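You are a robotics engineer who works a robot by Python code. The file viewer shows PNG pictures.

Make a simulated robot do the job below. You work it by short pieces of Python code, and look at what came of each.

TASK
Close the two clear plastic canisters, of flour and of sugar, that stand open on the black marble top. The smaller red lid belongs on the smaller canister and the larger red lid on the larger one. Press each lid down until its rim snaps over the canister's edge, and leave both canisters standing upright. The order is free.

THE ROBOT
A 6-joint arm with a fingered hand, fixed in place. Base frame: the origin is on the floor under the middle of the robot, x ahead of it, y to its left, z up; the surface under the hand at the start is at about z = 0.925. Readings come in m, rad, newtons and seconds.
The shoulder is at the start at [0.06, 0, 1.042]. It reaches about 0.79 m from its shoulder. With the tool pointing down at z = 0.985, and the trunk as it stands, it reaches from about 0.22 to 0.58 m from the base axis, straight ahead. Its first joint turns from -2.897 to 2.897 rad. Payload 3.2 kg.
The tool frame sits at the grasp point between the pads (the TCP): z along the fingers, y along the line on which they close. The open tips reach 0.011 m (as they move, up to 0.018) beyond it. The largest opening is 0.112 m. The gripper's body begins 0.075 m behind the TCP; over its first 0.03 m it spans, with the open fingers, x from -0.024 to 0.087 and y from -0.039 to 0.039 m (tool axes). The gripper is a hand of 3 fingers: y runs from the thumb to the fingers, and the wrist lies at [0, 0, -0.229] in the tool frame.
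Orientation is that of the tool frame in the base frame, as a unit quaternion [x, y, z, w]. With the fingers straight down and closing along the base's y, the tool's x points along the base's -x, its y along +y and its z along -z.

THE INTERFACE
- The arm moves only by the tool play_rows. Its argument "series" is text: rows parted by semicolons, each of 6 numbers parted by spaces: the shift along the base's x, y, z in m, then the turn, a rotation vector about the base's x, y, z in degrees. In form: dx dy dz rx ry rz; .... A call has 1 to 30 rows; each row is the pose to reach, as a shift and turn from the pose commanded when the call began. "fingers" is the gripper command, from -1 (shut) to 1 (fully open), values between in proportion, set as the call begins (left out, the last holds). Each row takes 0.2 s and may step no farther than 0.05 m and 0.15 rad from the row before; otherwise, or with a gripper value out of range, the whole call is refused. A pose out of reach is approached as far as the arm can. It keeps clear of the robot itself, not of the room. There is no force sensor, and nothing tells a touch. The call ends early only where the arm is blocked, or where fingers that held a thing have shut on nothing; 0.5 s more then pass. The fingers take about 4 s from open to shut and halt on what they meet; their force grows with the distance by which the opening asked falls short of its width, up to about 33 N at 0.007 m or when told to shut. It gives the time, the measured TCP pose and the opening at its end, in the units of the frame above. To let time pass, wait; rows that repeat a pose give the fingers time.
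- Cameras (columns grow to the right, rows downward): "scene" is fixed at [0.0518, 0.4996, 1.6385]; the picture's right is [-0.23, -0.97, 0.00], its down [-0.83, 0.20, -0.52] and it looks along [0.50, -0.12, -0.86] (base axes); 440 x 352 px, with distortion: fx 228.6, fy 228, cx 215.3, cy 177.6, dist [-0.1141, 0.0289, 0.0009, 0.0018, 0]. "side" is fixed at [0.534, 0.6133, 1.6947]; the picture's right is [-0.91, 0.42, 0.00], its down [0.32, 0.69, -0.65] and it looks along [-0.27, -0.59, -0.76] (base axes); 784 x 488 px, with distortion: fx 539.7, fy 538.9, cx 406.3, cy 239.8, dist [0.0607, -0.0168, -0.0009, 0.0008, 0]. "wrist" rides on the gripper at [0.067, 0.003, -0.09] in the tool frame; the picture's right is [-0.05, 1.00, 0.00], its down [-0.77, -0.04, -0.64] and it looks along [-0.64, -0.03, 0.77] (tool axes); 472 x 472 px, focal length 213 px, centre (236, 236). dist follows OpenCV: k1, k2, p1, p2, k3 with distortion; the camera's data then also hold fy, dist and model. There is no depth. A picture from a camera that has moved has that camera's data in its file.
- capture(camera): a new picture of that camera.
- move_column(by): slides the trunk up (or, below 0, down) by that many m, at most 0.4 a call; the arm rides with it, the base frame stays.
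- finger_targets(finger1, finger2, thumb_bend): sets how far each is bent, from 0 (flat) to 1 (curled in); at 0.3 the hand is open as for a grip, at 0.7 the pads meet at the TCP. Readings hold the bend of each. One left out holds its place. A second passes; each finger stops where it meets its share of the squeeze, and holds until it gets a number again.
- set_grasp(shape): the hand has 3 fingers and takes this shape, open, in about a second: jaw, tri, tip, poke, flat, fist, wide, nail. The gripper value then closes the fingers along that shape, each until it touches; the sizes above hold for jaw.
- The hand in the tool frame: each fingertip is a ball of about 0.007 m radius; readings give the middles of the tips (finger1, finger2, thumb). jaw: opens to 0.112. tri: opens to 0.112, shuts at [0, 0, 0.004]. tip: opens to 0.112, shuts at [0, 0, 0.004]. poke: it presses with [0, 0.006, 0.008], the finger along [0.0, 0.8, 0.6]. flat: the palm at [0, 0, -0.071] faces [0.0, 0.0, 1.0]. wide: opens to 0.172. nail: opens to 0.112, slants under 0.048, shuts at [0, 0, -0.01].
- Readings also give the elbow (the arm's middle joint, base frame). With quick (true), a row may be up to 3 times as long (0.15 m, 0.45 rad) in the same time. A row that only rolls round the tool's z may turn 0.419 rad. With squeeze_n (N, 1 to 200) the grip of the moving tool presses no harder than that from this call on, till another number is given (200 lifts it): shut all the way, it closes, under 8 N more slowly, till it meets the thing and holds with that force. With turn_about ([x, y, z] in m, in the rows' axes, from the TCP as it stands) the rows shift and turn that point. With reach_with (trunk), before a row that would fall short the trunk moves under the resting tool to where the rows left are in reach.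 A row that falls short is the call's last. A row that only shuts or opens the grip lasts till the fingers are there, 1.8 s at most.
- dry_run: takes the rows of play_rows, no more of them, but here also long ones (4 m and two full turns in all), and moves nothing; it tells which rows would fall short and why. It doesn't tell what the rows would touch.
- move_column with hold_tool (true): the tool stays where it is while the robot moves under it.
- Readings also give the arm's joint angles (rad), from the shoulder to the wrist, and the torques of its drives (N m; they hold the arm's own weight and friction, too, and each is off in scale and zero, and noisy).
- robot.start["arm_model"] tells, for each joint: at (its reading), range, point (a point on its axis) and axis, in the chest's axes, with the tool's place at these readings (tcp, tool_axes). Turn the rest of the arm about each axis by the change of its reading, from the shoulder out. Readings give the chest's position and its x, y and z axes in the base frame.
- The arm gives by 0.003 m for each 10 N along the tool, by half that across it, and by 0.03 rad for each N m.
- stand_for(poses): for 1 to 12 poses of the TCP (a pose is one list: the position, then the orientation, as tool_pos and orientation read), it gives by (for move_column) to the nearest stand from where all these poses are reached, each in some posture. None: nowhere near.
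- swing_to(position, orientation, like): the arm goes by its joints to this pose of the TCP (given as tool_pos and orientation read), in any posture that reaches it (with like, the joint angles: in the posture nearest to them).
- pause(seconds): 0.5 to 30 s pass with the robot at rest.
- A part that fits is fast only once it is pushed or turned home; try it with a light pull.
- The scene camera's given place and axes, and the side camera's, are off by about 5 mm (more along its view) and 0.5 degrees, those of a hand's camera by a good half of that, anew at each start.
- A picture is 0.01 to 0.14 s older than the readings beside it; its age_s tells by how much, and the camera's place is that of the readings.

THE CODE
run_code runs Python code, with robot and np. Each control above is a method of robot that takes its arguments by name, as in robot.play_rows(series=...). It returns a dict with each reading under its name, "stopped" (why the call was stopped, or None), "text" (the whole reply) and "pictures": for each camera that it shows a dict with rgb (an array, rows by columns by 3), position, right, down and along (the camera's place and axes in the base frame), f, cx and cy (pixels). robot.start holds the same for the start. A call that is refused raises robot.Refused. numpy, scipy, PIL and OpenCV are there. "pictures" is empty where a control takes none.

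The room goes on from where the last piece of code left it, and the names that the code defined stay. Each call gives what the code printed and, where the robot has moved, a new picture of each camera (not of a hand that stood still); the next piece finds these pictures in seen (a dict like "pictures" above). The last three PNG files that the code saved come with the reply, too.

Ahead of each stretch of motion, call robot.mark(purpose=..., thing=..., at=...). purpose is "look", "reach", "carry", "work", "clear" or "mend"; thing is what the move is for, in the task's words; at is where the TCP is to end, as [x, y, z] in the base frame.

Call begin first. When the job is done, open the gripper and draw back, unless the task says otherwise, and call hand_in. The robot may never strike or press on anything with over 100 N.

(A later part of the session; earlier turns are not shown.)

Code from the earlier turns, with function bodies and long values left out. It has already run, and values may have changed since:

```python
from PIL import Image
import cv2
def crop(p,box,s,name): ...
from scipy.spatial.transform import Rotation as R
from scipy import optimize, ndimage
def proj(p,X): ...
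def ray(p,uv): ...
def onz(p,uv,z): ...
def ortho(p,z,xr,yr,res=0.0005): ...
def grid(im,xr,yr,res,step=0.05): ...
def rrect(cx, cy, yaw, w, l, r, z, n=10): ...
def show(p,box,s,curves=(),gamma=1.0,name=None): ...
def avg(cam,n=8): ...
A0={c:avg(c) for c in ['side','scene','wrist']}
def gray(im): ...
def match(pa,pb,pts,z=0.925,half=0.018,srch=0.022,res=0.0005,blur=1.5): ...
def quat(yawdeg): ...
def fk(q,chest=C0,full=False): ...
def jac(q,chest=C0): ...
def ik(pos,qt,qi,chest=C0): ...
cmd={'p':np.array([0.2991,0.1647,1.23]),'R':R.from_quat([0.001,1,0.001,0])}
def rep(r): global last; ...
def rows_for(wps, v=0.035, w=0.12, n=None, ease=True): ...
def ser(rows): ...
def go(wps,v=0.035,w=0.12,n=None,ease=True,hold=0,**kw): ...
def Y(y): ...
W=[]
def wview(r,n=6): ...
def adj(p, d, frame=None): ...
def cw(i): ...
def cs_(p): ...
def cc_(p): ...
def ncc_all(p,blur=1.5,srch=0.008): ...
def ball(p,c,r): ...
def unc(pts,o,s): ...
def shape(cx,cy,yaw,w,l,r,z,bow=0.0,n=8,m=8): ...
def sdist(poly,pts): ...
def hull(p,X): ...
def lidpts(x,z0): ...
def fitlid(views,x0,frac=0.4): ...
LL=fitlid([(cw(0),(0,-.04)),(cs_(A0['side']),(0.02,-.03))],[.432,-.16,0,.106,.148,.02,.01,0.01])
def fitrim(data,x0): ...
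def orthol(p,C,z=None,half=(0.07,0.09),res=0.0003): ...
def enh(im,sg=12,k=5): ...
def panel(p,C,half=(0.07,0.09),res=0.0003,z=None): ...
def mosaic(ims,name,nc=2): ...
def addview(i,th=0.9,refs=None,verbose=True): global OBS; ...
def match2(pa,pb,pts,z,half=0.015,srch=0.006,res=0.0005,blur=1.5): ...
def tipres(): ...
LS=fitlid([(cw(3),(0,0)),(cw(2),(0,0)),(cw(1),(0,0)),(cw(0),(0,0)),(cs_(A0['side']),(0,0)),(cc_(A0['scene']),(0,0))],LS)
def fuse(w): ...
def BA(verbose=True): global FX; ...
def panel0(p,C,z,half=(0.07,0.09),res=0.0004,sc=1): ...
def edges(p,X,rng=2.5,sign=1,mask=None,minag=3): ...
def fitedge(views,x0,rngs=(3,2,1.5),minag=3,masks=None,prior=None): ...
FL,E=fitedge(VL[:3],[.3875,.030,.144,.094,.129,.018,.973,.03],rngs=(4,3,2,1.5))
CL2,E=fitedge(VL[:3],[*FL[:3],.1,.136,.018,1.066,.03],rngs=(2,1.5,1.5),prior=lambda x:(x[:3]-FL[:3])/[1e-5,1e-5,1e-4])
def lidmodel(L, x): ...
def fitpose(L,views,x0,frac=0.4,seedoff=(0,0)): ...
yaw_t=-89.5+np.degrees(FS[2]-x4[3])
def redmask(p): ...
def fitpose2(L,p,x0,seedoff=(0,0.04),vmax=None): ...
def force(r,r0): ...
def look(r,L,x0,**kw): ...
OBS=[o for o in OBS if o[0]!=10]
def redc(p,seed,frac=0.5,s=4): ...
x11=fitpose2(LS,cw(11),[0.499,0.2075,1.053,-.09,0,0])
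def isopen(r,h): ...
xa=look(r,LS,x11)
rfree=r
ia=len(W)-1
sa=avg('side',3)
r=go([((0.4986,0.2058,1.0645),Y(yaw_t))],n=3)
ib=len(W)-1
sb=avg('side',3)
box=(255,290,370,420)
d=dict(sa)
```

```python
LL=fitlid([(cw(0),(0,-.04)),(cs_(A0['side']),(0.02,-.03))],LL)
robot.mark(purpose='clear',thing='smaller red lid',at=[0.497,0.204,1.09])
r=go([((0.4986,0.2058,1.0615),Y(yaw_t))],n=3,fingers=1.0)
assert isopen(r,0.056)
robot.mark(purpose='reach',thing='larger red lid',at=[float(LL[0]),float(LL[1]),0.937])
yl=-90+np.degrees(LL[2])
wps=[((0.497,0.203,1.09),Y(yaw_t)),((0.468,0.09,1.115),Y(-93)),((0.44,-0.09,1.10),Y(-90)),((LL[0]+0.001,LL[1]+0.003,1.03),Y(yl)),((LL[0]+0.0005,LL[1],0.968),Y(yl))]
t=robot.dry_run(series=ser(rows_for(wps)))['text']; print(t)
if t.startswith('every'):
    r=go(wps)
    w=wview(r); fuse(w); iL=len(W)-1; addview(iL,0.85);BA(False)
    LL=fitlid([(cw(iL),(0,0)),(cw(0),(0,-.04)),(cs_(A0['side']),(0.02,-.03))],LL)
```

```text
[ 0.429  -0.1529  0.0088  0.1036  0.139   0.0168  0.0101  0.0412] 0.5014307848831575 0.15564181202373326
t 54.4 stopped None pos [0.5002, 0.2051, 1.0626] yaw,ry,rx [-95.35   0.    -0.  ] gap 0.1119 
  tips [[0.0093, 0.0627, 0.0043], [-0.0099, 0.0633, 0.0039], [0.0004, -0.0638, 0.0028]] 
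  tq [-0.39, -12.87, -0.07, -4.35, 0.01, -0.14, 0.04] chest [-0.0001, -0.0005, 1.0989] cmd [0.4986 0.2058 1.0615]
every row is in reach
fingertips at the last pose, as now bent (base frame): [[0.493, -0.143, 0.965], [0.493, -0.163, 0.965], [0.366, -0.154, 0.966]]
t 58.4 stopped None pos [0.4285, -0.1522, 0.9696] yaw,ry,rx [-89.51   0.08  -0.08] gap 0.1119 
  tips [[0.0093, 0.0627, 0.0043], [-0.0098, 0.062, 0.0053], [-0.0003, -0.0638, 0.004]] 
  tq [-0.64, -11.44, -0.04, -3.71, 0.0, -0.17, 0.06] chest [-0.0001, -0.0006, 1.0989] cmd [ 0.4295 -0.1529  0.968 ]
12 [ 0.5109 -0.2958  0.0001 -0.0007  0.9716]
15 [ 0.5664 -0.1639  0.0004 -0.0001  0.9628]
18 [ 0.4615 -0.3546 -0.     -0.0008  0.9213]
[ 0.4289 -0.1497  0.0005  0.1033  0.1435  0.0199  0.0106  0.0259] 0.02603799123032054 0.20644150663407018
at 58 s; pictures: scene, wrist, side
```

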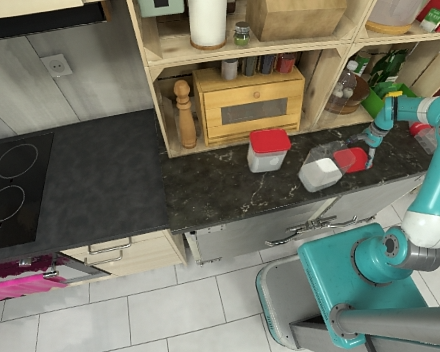

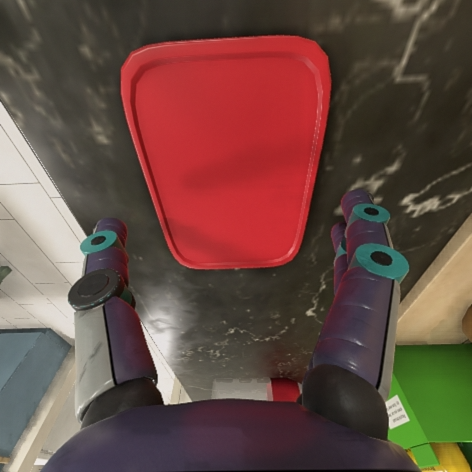

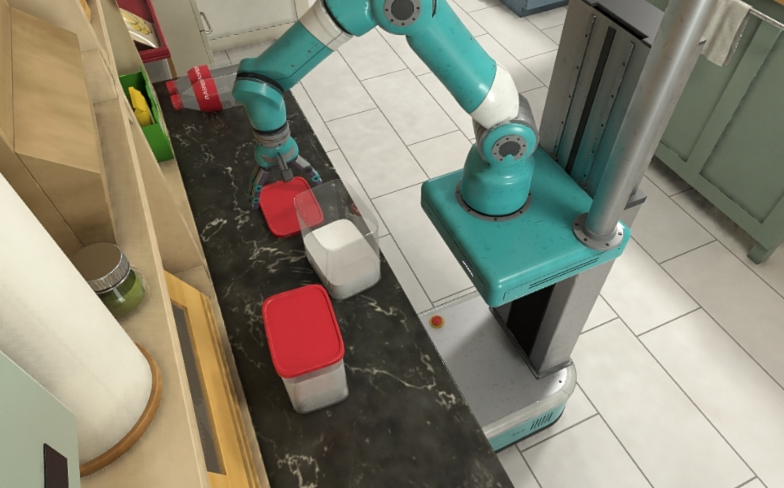

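```python
OBS=[o for o in OBS if o[0] not in (10,13,14,16)]
BA()
VL=[cs_(A0['side']),cw(0),cw(1)]
FL,E=fitedge(VL,FL)
LL=fitlid([(cw(iL),(0,0)),(cw(iL),(0,0)),(cw(0),(0,-.04)),(cs_(A0['side']),(0.02,-.03))],LL)
xl=fitpose2(LL,cw(iL),[*LL[:2],0.925,0,0,0])
show(cw(iL),(90,10,370,300),4,[lidmodel(LL,xl)[64:128]],0.8,'a.png')
show(cs_(A0['side']),(245,165,395,310),7,[lidmodel(LL,xl)[64:128],shape(*FL)],0.7,'b.png');
```

```text
side 24 rms px 0.064
0 14 rms px 0.066
1 14 rms px 0.058
scene 12 rms px 0.085
2 6 rms px 0.056
3 4 rms px 0.121
4 2 rms px 0.089
5 4 rms px 0.039
6 7 rms px 0.066
7 8 rms px 0.078
8 8 rms px 0.06
9 10 rms px 0.06
11 12 rms px 0.09
15 7 rms px 0.061
17 11 rms px 0.054
18 7 rms px 0.048
19 8 rms px 0.079
20 3 rms px 0.023
he [-0.0004  0.002   0.0044 -0.0101 -0.0001  0.0068]
0 [-0.0001 -0.     -0.0001  0.001  -0.0004  0.0003]
1 [ 0.     -0.0003  0.0002 -0.0007 -0.0002  0.0001]
2 [ 0.0001 -0.0001 -0.0001 -0.0009  0.0001 -0.0009]
3 [-0.0004 -0.     -0.0007  0.0005  0.0006 -0.0003]
4 [ 0.     -0.0002  0.0002 -0.0001 -0.0002 -0.0006]
5 [ 0.0001  0.     -0.     -0.0004  0.0001  0.0007]
6 [ 0.     -0.0004 -0.0001  0.0008 -0.0002 -0.0001]
7 [ 0.0002  0.0001  0.0001  0.0006 -0.001  -0.0009]
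8 [-0.      0.0004  0.0002  0.001   0.0006  0.0006]
9 [ 0.0001  0.0005  0.0002 -0.0003 -0.0004  0.0014]
10 [-0. -0. -0. -0. -0. -0.]
11 [-0.0002  0.0005 -0.0001 -0.0005  0.      0.0011]
12 [-0.  0.  0.  0.  0.  0.]
13 [ 0. -0. -0. -0.  0. -0.]
14 [-0.  0. -0.  0.  0. -0.]
15 [ 0.0004 -0.     -0.0004  0.001  -0.0017 -0.0001]
16 [-0. -0.  0.  0.  0. -0.]
17 [-0.0002  0.0001  0.0006  0.0008  0.0022 -0.0007]
18 [ 0.0002 -0.0003 -0.0001 -0.0005 -0.0006 -0.0005]
19 [-0.0001 -0.0001  0.     -0.0012  0.0005 -0.001 ]
20 [ 0.     -0.     -0.0002  0.0004  0.0003  0.0003]
[0.3861 0.0308 0.1185 0.0962 0.1337 0.0185 0.9704 0.0298] yaw 6.79 [74, 77, 78] 0.1
[ 0.4289 -0.1497  0.0006  0.1032  0.1433  0.0201  0.0107  0.0248] 0.03227208205946041 0.19310261131638545
lid [ 0.4289 -0.1496  0.9251] [ 0.01  0.03 -0.06] 0.19 153
at 58 s; pictures: a.png, b.png
```

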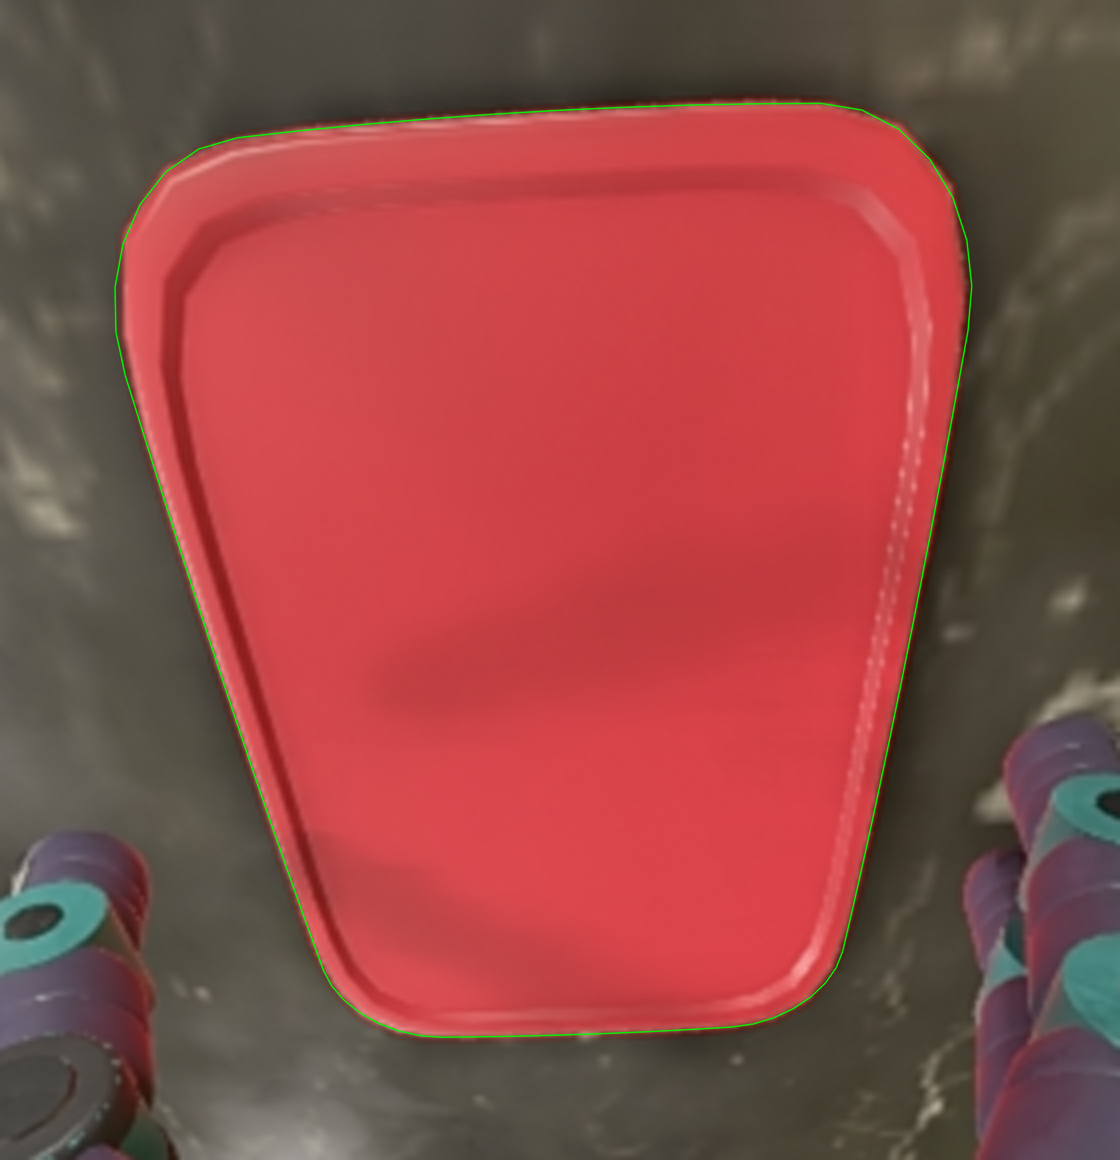

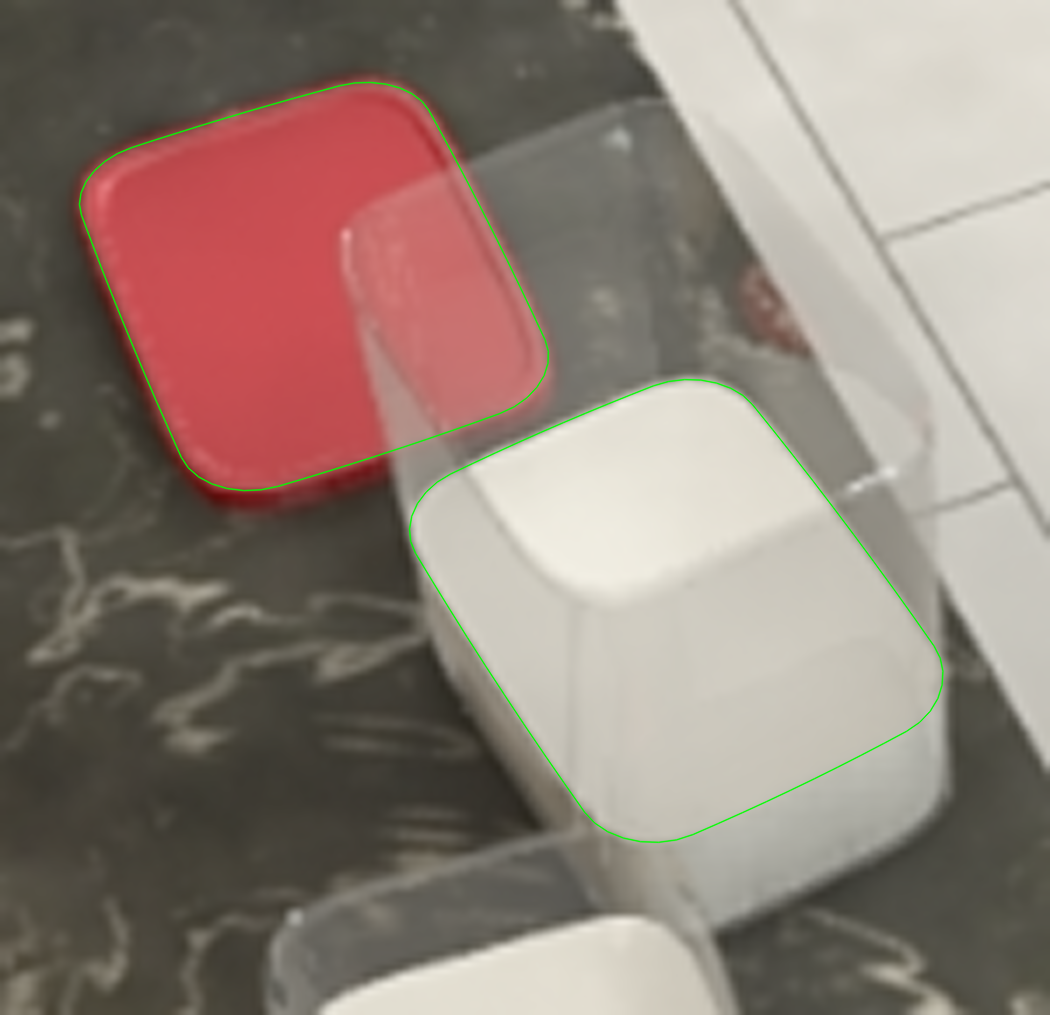

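```python
rfree=r
r=go([((0.4303,-0.1502,0.952),Y(-90)),((0.4303,-0.1500,0.9345),Y(-90))],n=5)
F=force(r,rfree)
if r['tool_pos'][2]<0.9385 and F[2]<8 and isopen(r,0.058):
    r=go([((0.4303,-0.1500,0.9345),Y(-90))],n=1,hold=2,fingers=0.55,squeeze_n=15)
    force(r,rfree)
xg=look(r,LL,xl); ig=len(W)-1
```

```text
t 59.8 stopped None pos [0.4311, -0.151, 0.9359] yaw,ry,rx [-90.    -0.08  -0.08] gap 0.1119 
  tips [[0.0093, 0.0627, 0.0043], [-0.0105, 0.0625, 0.0051], [-0.0003, -0.0638, 0.004]] 
  tq [-0.37, -11.06, -0.07, -3.06, 0.05, -0.13, 0.01] chest [-0.0003, -0.0005, 1.099] cmd [ 0.4303 -0.15    0.9345]
force on hand [1.2 0.1 0.6]
t 60.9 stopped None pos [0.4313, -0.151, 0.9363] yaw,ry,rx [-90.    -0.08  -0.08] gap 0.1032 
  tips [[0.0103, 0.0576, 0.0047], [-0.0099, 0.0564, 0.0047], [0.0002, -0.0583, 0.0036]] 
  tq [-0.11, -10.53, -0.09, -2.72, 0.04, -0.03, 0.01] chest [-0.0002, -0.0005, 1.0989] cmd [ 0.4303 -0.15    0.9345]
force on hand [1.8 0.5 1.8]
lid [ 0.4299 -0.1499  0.9248] [ 0.08  0.21 -0.03] 0.31 148
at 61 s; pictures: scene, wrist, side
```

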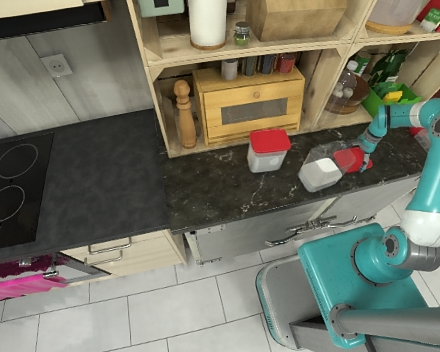

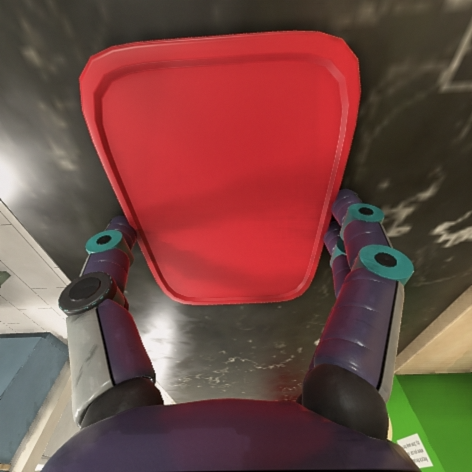

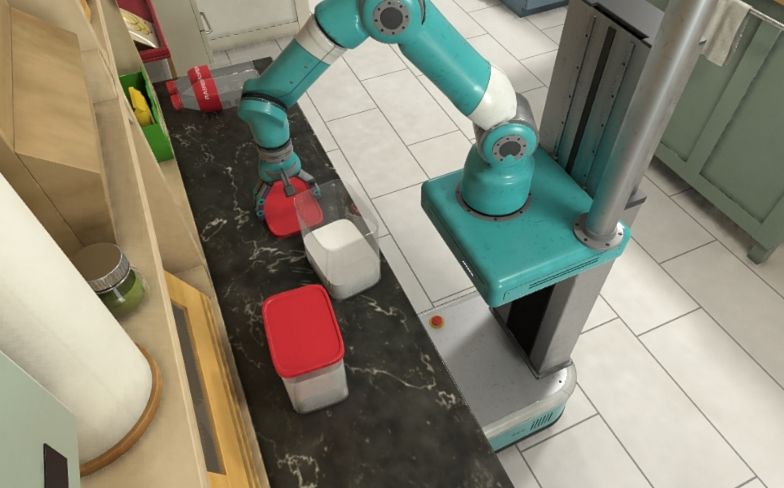

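```python
off=R.from_matrix(W[ig]['tR']).inv().apply(xg[:3]-W[ig]['tp']); print(off)
yaw_L=-90+np.degrees(FL[2]-xg[3]); tgt=np.r_[FL[:2],1.0667]-Y(yaw_L).apply(off); print(yaw_L,tgt)
robot.mark(purpose='carry',thing='larger red lid',at=[float(tgt[0]),float(tgt[1]),1.074])
r=go([((0.4303,-0.150,0.965),Y(-90))],n=4)
w=wview(r,1); fuse(w); x=fitpose2(LL,cw(len(W)-1),xg+[0,0,.03,0,0,0])
ok=abs(x[2]-(r['tool_pos'][2]-off[2]))<0.002 and np.abs(x[4:]).max()<0.03; print(ok)
if ok:
    r=go([((0.428,-0.146,1.07),Y(-89.5)),((0.416,-0.095,1.107),Y(-88)),((tgt[0]+0.004,tgt[1]-0.018,1.105),Y(yaw_L-.3)),((tgt[0],tgt[1],1.09),Y(yaw_L))],v=0.03)
    xh=look(r,LL,[*FL[:2],1.079,FL[2],0,0]); ih=len(W)-1
    print(sum(o[0]==ih for o in OBS))
    FL,E=fitedge([cs_(A0['side']),cw(0),cw(1)],FL)
    Ah={c_:avg(c_,4) for c_ in ['side','scene']}
    CL2[:3]=FL[:3]
    show(cs_(Ah['side']),(275,160,400,310),7,[shape(*FL),lidmodel(LL,xh)[:64]],0.8,'b.png')
    show(cc_(Ah['scene']),(285,120,365,200),10,[shape(*FL),lidmodel(LL,xh)[:64]],0.8,'a.png')
```

```text
[ 0.0011 -0.0014  0.0115]
-83.2894990906065 [0.3877 0.0299 1.0782]
t 62.1 stopped None pos [0.4298, -0.1513, 0.9658] yaw,ry,rx [-90.    -0.08  -0.08] gap 0.1028 
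  tips [[0.0103, 0.0576, 0.0047], [-0.0099, 0.0564, 0.0047], [0.0002, -0.0583, 0.0036]] 
  tq [-0.17, -11.09, -0.11, -4.12, -0.08, 0.0, 0.0] chest [-0.0002, -0.0005, 1.0989] cmd [ 0.4303 -0.15    0.965 ]
lid [ 0.4291 -0.1497  0.9537] [0.06 0.06 0.01] 0.32 146
True
t 65.1 stopped None pos [0.3885, 0.0278, 1.0911] yaw,ry,rx [-83.51   0.09   0.08] gap 0.1028 
  tips [[0.0103, 0.0576, 0.0047], [-0.0099, 0.0564, 0.0047], [0.0002, -0.0583, 0.0036]] 
  tq [-0.24, -7.77, -0.14, -4.46, 0.08, -0.08, -0.01] chest [-0.0001, -0.0006, 1.0989] cmd [0.3877 0.0299 1.09  ]
lid [0.3876 0.0299 1.0791] [6.66 0.08 0.36] 0.37 145
6
[0.3862 0.0308 0.1191 0.0963 0.1337 0.0184 0.9704 0.03  ] yaw 6.82 [74, 77, 78] 0.1
at 65 s; pictures: scene, wrist, side, b.png, a.png
```

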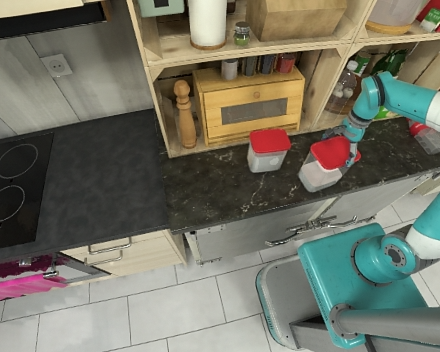

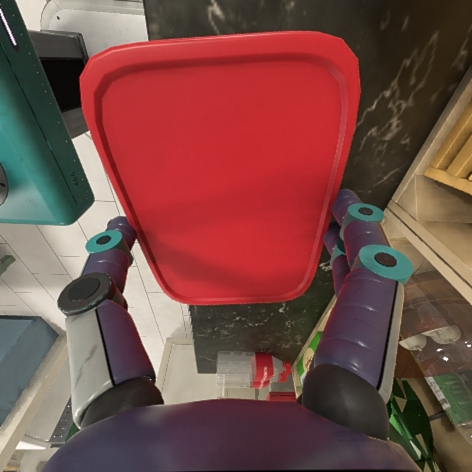

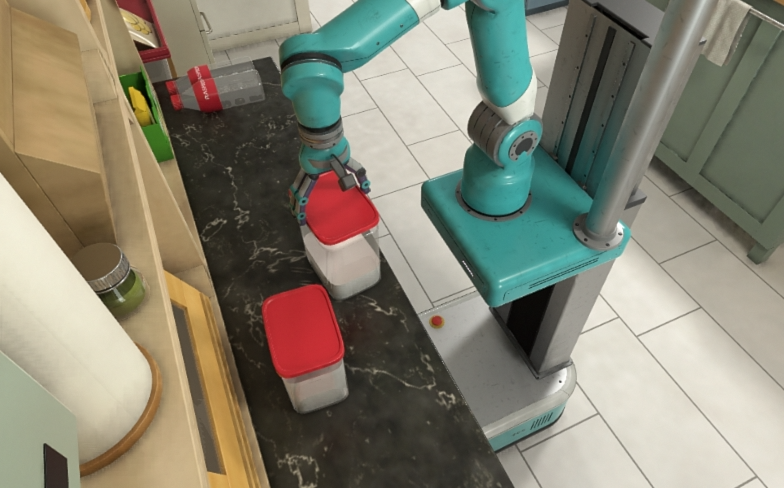

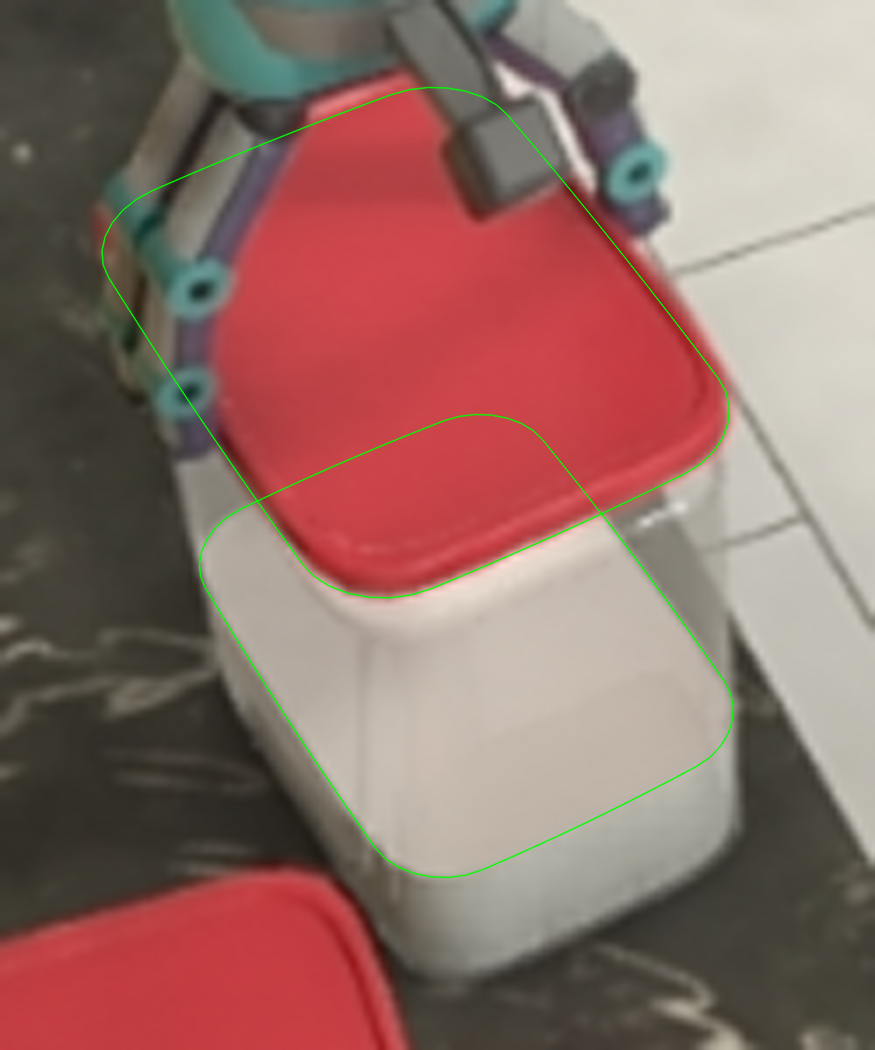

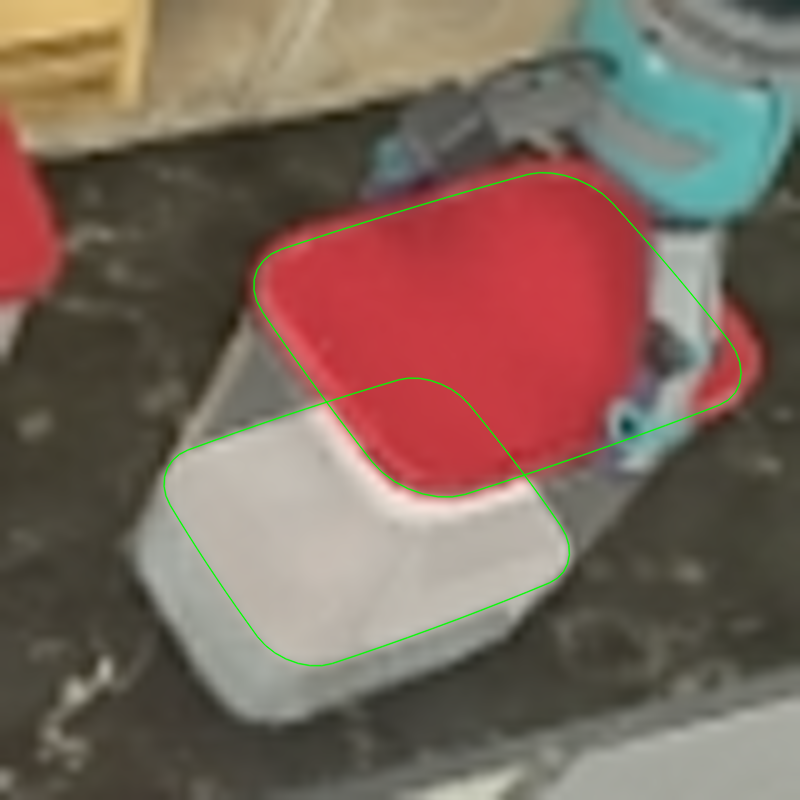

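```python
rfree=r
c=cmd['p']+[-0.0010,0.0008,0]; yaw_L+=0.16
r=go([((c[0],c[1],1.083),Y(yaw_L)),((c[0],c[1],1.0712),Y(yaw_L))],n=6)
force(r,rfree); xs=look(r,LL,xh-[0,0,.016,0,0,0]); s_set=avg('side',4); c_set=avg('scene',4)
```

```text
t 66.8 stopped None pos [0.3876, 0.0296, 1.0728] yaw,ry,rx [-83.03   0.01   0.16] gap 0.1025 
  tips [[0.0103, 0.0576, 0.0047], [-0.0099, 0.0564, 0.0047], [0.0002, -0.0583, 0.0036]] 
  tq [-0.25, -6.64, 0.01, -3.27, 0.03, -0.14, -0.06] chest [-0.0003, -0.0006, 1.099] cmd [0.3867 0.0307 1.0712]
force on hand [0.6 0.2 3.6]
lid [0.3871 0.031  1.0621] [6.95 0.05 0.37] 0.31 143
at 67 s; pictures: scene, wrist, side
```

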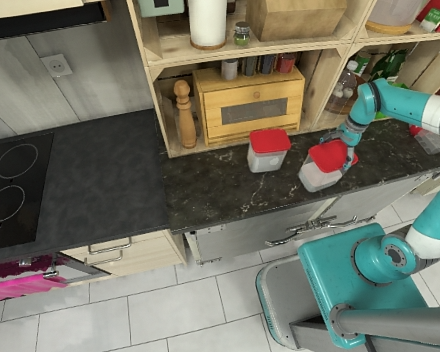

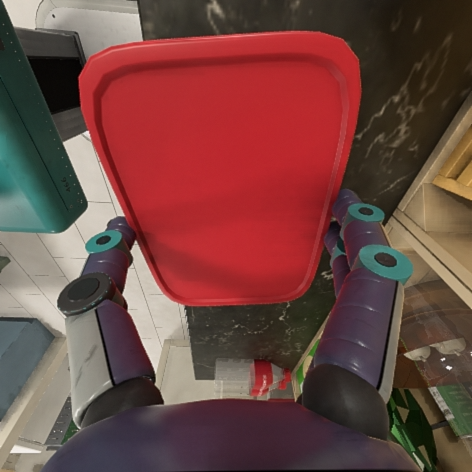

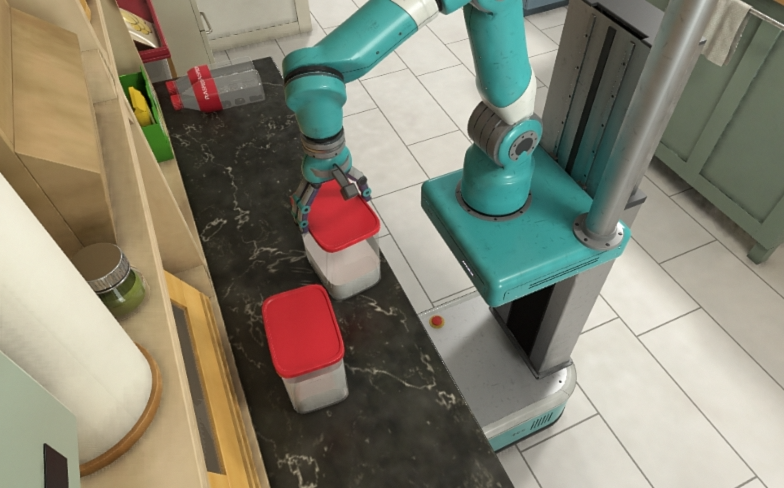

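```python
def shiftv(pa,pb,box):
    f=lambda p:(lambda a:(a[...,0]-2*a[...,1]+a[...,2])/(a.sum(-1)+30))(np.asarray(p['rgb'],np.float32))
    a=cv2.GaussianBlur(f(pa),(0,0),1);b=cv2.GaussianBlur(f(pb),(0,0),1)
    yy,xx=np.mgrid[box[1]:box[3],box[0]:box[2]]
    s=optimize.least_squares(lambda d:(ndimage.map_coordinates(b,[yy+d[1],xx+d[0]],order=3)*d[2]+d[3]-a[yy,xx]).ravel(),[0.01,0.01,1,0],diff_step=None)
    return s.x[:2]
pS=cs_(s_set); X0=np.array([0.38,0.10,1.065])
Jz=np.c_[proj(pS,X0+[.001,0,0])-proj(pS,X0),proj(pS,X0+[0,0,.001])-proj(pS,X0)]
def lidshift():
    s=avg('side',1); d=np.linalg.solve(Jz,shiftv(s_set,s,(315,212,386,256))); print('lid dx,dz mm',d.round(2)); return d,s
robot.mark(purpose='work',thing='larger red lid',at=[float(c[0]),float(c[1]),1.07])
r=go([((c[0]-0.0005,c[1],1.0655),Y(yaw_L))],n=4,fingers=0.55,squeeze_n=28)
F=force(r,rfree); d,s1=lidshift()
if np.hypot(F[0],F[1])<0.25*F[2]+1.5 and abs(d[0])<2 and r['tool_pos'][2]>1.0695:
    r=go([((c[0]-0.001,c[1],1.0605),Y(yaw_L))],n=3)
    F=force(r,rfree); d,s2=lidshift()
```

```text
t 67.7 stopped None pos [0.3867, 0.0303, 1.0715] yaw,ry,rx [-83.03   0.01   0.16] gap 0.0995 
  tips [[0.0103, 0.0576, 0.0047], [-0.0099, 0.0564, 0.0047], [0.0002, -0.057, 0.0041]] 
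  tq [-0.47, -2.11, -0.15, -0.21, 0.19, 0.0, 0.05] chest [-0.0008, 0.0002, 1.0995] cmd [0.3862 0.0307 1.0655]
force on hand [ 0.  -0.7 17.2]
lid dx,dz mm [-0.39 -0.52]
t 68.6 stopped None pos [0.3871, 0.03, 1.069] yaw,ry,rx [-82.87  -0.39   0.27] gap 0.0991 
  tips [[0.0101, 0.0573, 0.004], [-0.0106, 0.0569, 0.0038], [0.0, -0.0562, 0.0039]] 
  tq [-0.79, -0.67, -0.09, 1.81, 0.22, 0.31, 0.03] chest [-0.0011, 0.0001, 1.0995] cmd [0.3857 0.0307 1.0605]
force on hand [ 2.5 -1.1 21.6]
lid dx,dz mm [-0.54 -1.17]
at 69 s; pictures: scene, wrist, side
```

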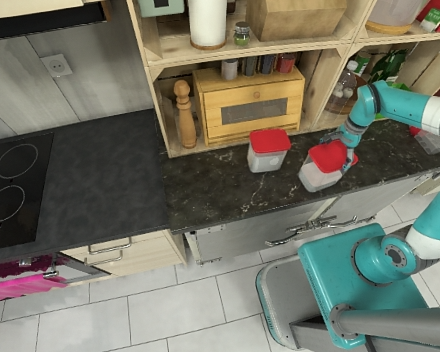

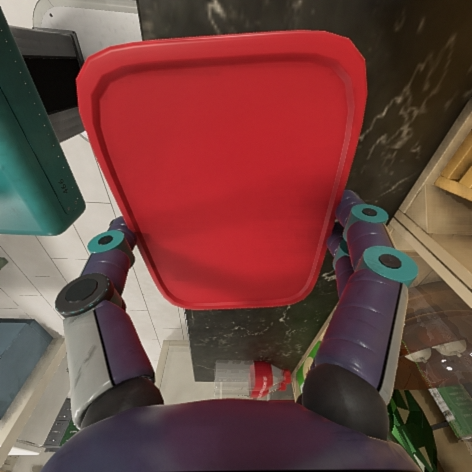

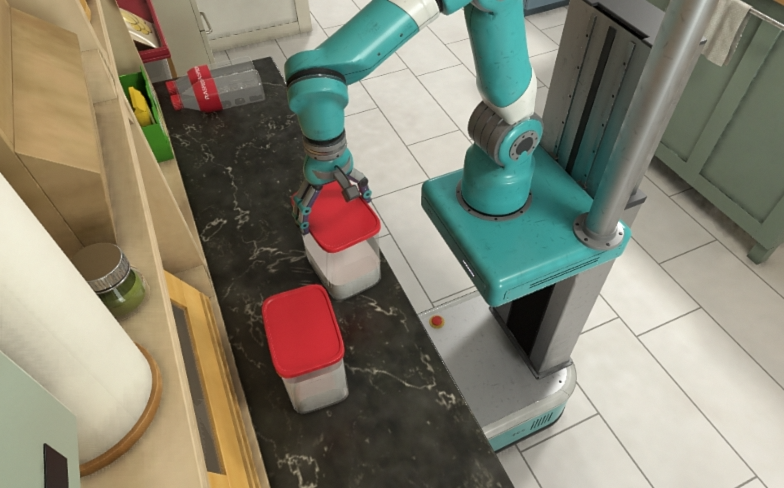

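```python
r=go([((c[0]-0.0007,c[1],1.0725),Y(yaw_L))],n=4,squeeze_n=15)
F=force(r,rfree); d,s3=lidshift()
s3=avg('side',4); c3=avg('scene',4)
xp=look(r,LL,xs)
box=(285,170,395,305)
dd=dict(s3); dd['rgb']=128+3*(s3['rgb']-s_set['rgb'])
Image.fromarray(np.hstack([show(q,box,4,[],1) for q in (s_set,s3,dd)])).save('a.png')
```

```text
t 69.7 stopped None pos [0.3866, 0.0302, 1.0725] yaw,ry,rx [-82.87  -0.07   0.25] gap 0.1003 
  tips [[0.0101, 0.0573, 0.004], [-0.0106, 0.0569, 0.0038], [-0.0002, -0.0572, 0.0043]] 
  tq [-0.49, -8.37, -0.13, -5.69, -0.07, -0.01, -0.01] chest [-0.0, 0.0004, 1.0983] cmd [0.386  0.0307 1.0725]
force on hand [-1.5 -0.6 -2.2]
lid dx,dz mm [-0.65 -1.04]
lid [0.3863 0.0315 1.0612] [ 7.09 -0.36  0.3 ] 0.32 145
at 70 s; pictures: scene, wrist, side, a.png
```

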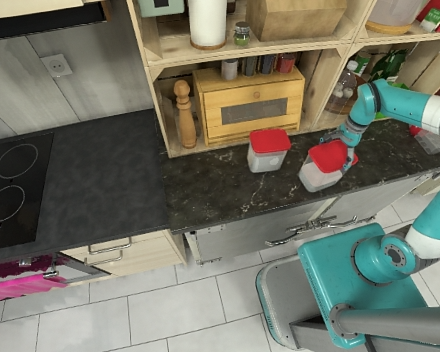

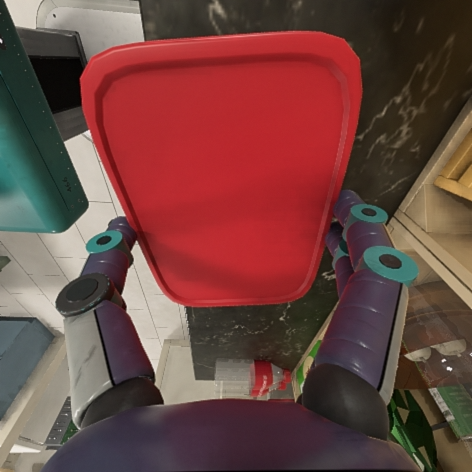

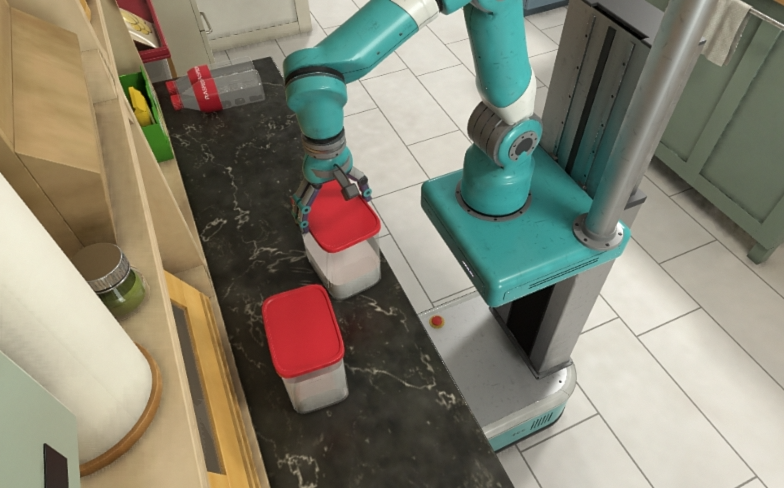

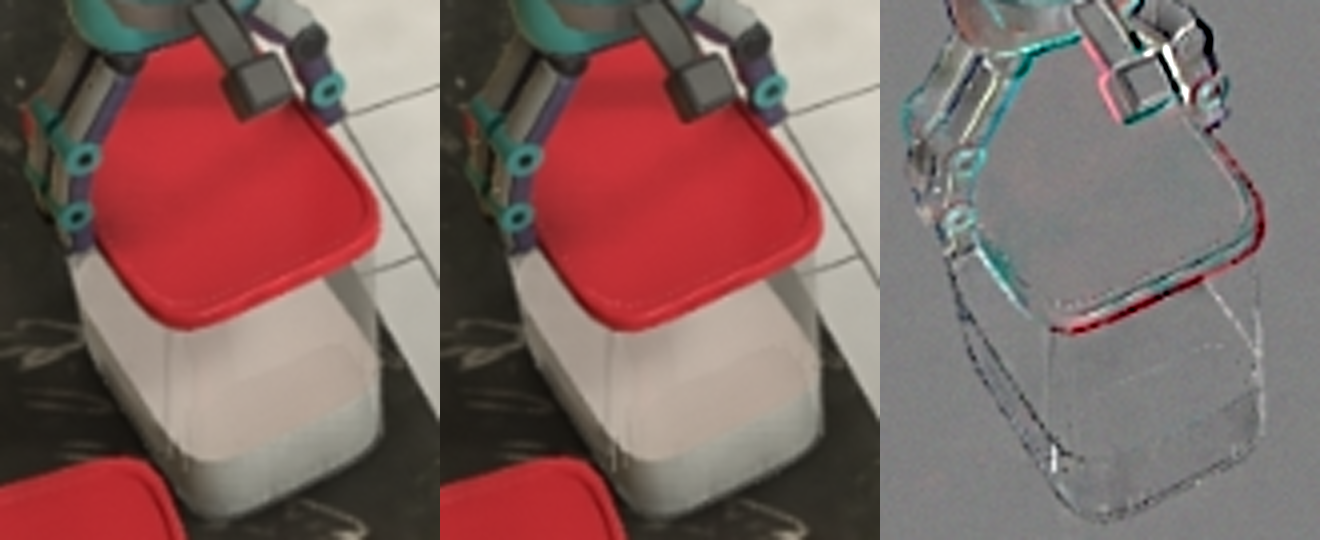

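```python
r=go([((c[0]-0.0007,c[1],1.0758),Y(yaw_L))],n=2)
F=force(r,rfree); d,s4=lidshift(); s4=avg('side',2)
dd=dict(s4); dd['rgb']=128+3*(s4['rgb']-s3['rgb'])
Image.fromarray(np.hstack([show(q,box,4,[],1) for q in (s3,s4,dd)])).save('a.png')
```

```text
t 70.6 stopped None pos [0.3866, 0.0306, 1.0755] yaw,ry,rx [-82.87  -0.07   0.25] gap 0.1003 
  tips [[0.0101, 0.0573, 0.004], [-0.0106, 0.0569, 0.0038], [-0.0002, -0.0572, 0.0043]] 
  tq [-0.01, -8.44, -0.08, -5.58, 0.01, -0.11, -0.02] chest [-0.0001, 0.0004, 1.0985] cmd [0.386  0.0307 1.0758]
force on hand [-1.3  0.4 -2.3]
lid dx,dz mm [-0.55  2.26]
at 71 s; pictures: scene, wrist, side, a.png
```

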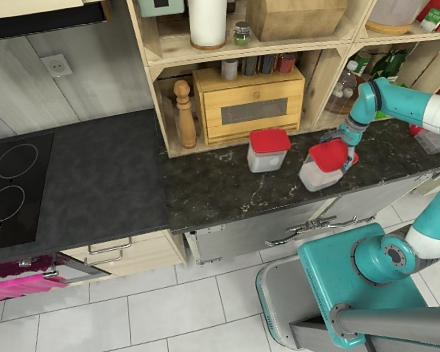

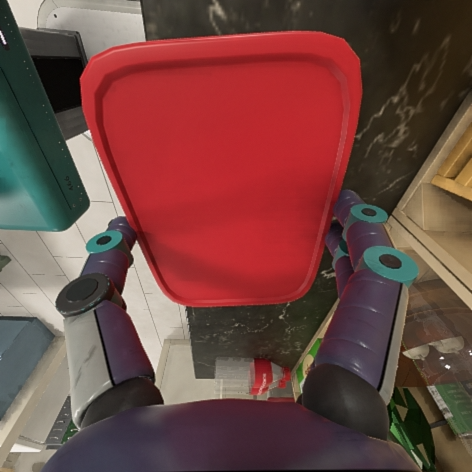

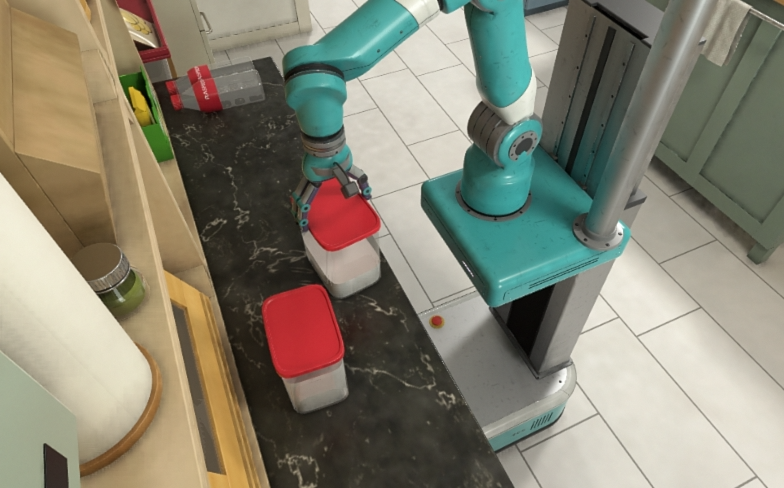

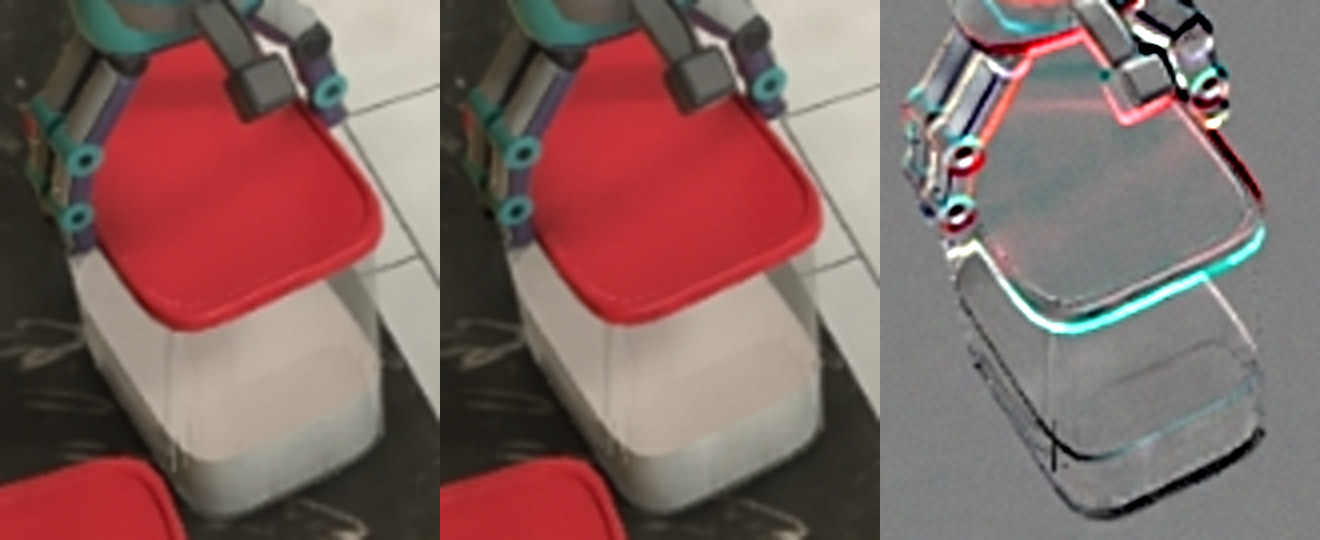

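```python
r=go([((c[0]-0.0007,c[1],1.0712),Y(yaw_L))],n=3); force(r,rfree)
robot.mark(purpose='clear',thing='larger red lid',at=[0.345,0.02,1.19])
r=go([((c[0]-0.0007,c[1],1.0712),Y(yaw_L))],n=3,fingers=1.0)
if isopen(r,0.0605):
    r=go([((c[0]-0.001,c[1],1.105),Y(yaw_L)),((0.345,0.02,1.19),Y(yaw_L))],v=0.03)
    Ae={c_:avg(c_,4) for c_ in ['side','scene']}
    xe=look(r,LL,xp)
    fitpose2(LS,cs_(Ae['side']),xa,seedoff=(0,0))
    show(cs_(Ae['side']),(245,165,400,420),5,[],0.8,'a.png'); show(cc_(Ae['scene']),(235,115,365,200),8,[],0.8,'b.png')
```

```text
t 71.4 stopped None pos [0.3866, 0.0292, 1.0731] yaw,ry,rx [-82.94  -0.07   0.25] gap 0.1003 
  tips [[0.0101, 0.0573, 0.004], [-0.0106, 0.0569, 0.0038], [-0.0002, -0.0572, 0.0043]] 
  tq [-0.16, -9.03, -0.1, -4.96, 0.02, -0.12, 0.08] chest [-0.0001, 0.0003, 1.0985] cmd [0.386  0.0307 1.0712]
force on hand [ 0.9  0.4 -3.7]
t 72.8 stopped None pos [0.3863, 0.0293, 1.0734] yaw,ry,rx [-82.87  -0.07   0.25] gap 0.1116 
  tips [[0.0097, 0.0629, 0.0041], [-0.0097, 0.0625, 0.0044], [-0.0002, -0.0628, 0.004]] 
  tq [-0.4, -7.38, -0.16, -4.42, -0.01, -0.09, 0.02] chest [-0.0002, 0.0004, 1.0985] cmd [0.386  0.0307 1.0712]
t 74.5 stopped None pos [0.3451, 0.0182, 1.1912] yaw,ry,rx [-82.94  -0.07   0.25] gap 0.1116 
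  tips [[0.0097, 0.0629, 0.0041], [-0.0097, 0.0625, 0.0044], [-0.0002, -0.0628, 0.004]] 
  tq [-0.61, -5.19, -0.09, -4.83, -0.07, 0.0, -0.01] chest [-0.0001, 0.0004, 1.0985] cmd [0.345 0.02  1.19 ]
lid [0.3854 0.0309 1.063 ] [ 6.99  0.01 -0.05] 0.15 159
lid [0.4989 0.2057 1.0517] [-5.08  0.27  0.31] 0.11 153
at 74 s; pictures: scene, wrist, side, a.png, b.png
```

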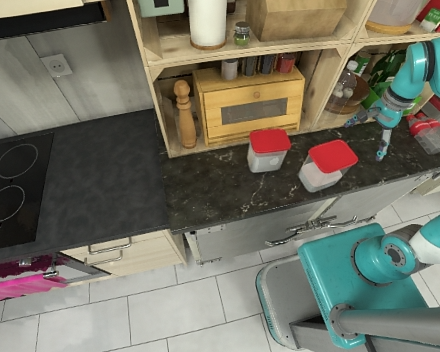

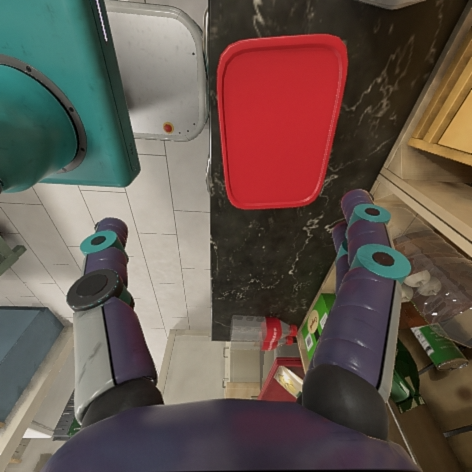

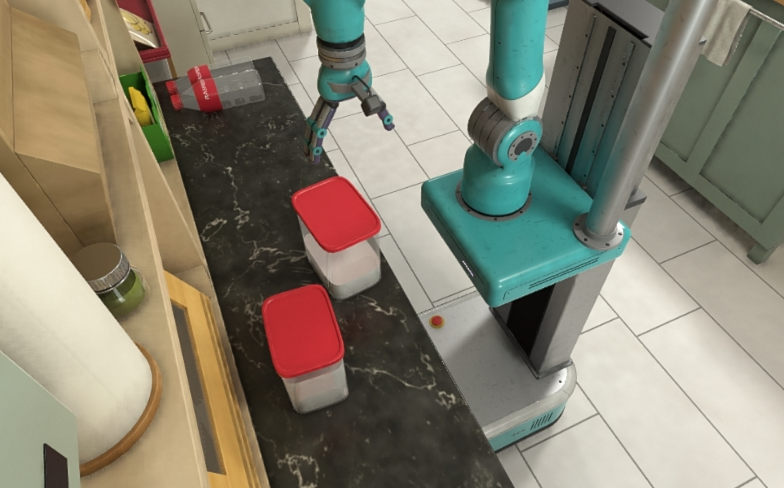

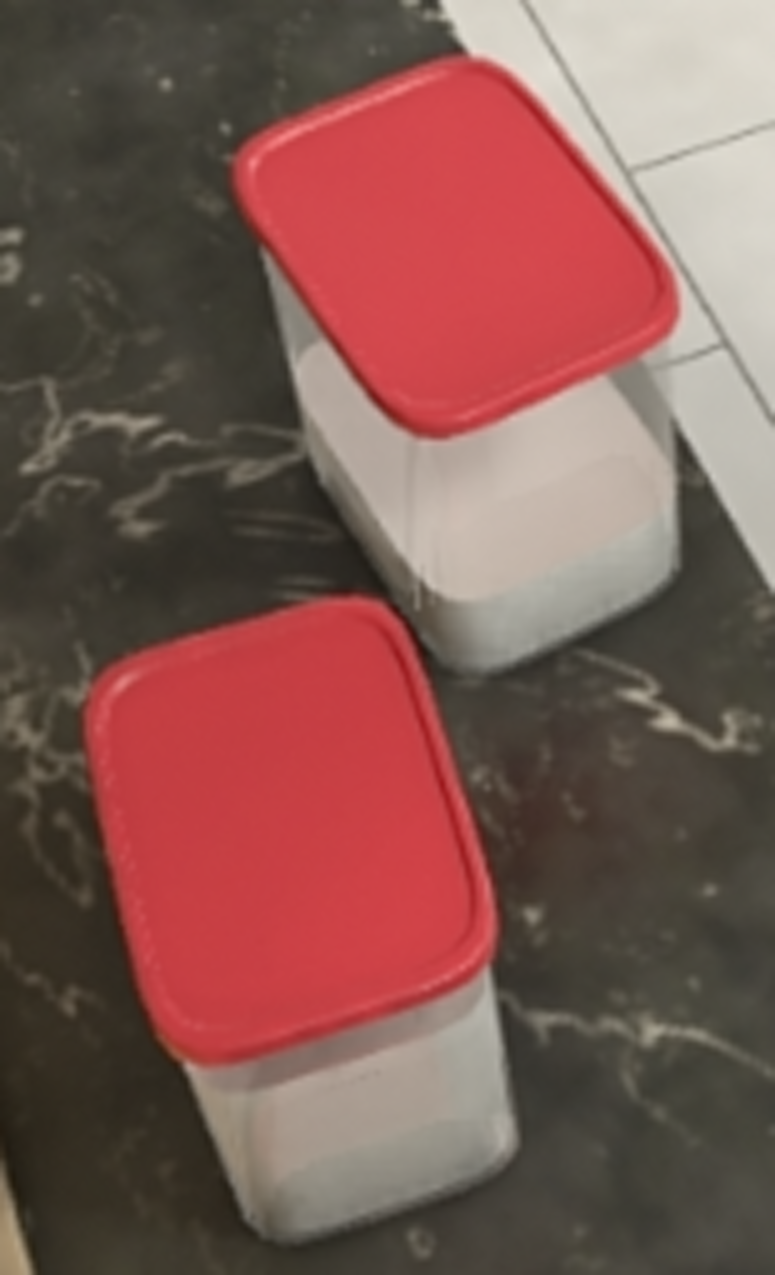

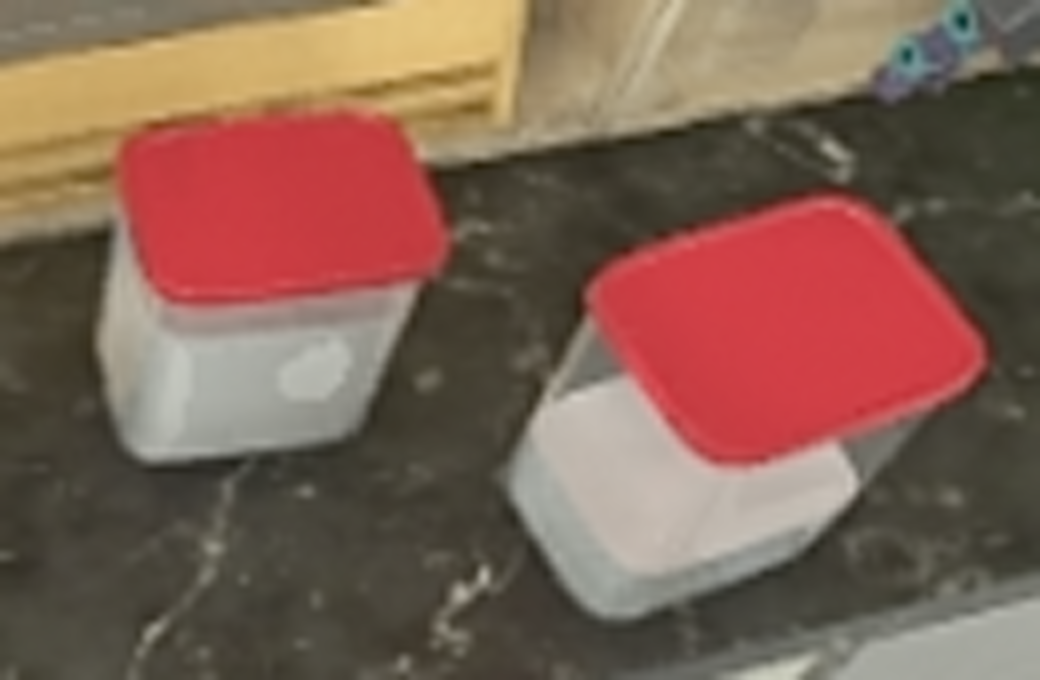

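```python
d,_=lidshift()
print('large lid vs pressed state, px',shiftv(s2,Ae['side'],(315,212,386,256)))
print('small lid vs pull test, px',shiftv(sb,Ae['side'],(272,345,350,382)))
fitpose2(LL,cs_(Ae['side']),xp,seedoff=(0,0))
dd=np.clip(128+2*(Ae['side']['rgb']*A0['side']['rgb'][:, :200].mean()/Ae['side']['rgb'][:, :200].mean()-A0['side']['rgb']),0,255).astype(np.uint8); Image.fromarray(dd).save('a.png')
```

```text
lid dx,dz mm [-1.   -0.88]
large lid vs pressed state, px [ 0.2451 -0.1979]
small lid vs pull test, px [-0.0021  0.1237]
lid [0.3839 0.0244 1.0547] [ 7.68 -0.84 -0.92] 0.09 173
at 74 s; pictures: a.png
```

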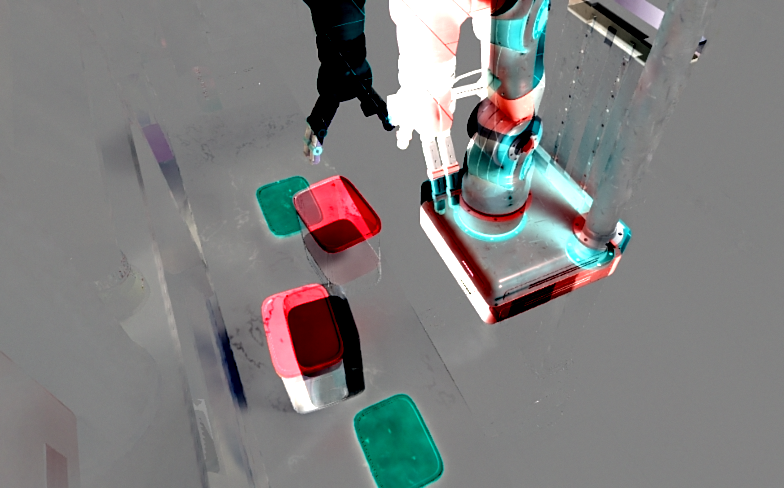

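Request:
hand_in()

```text
Handed in.
```

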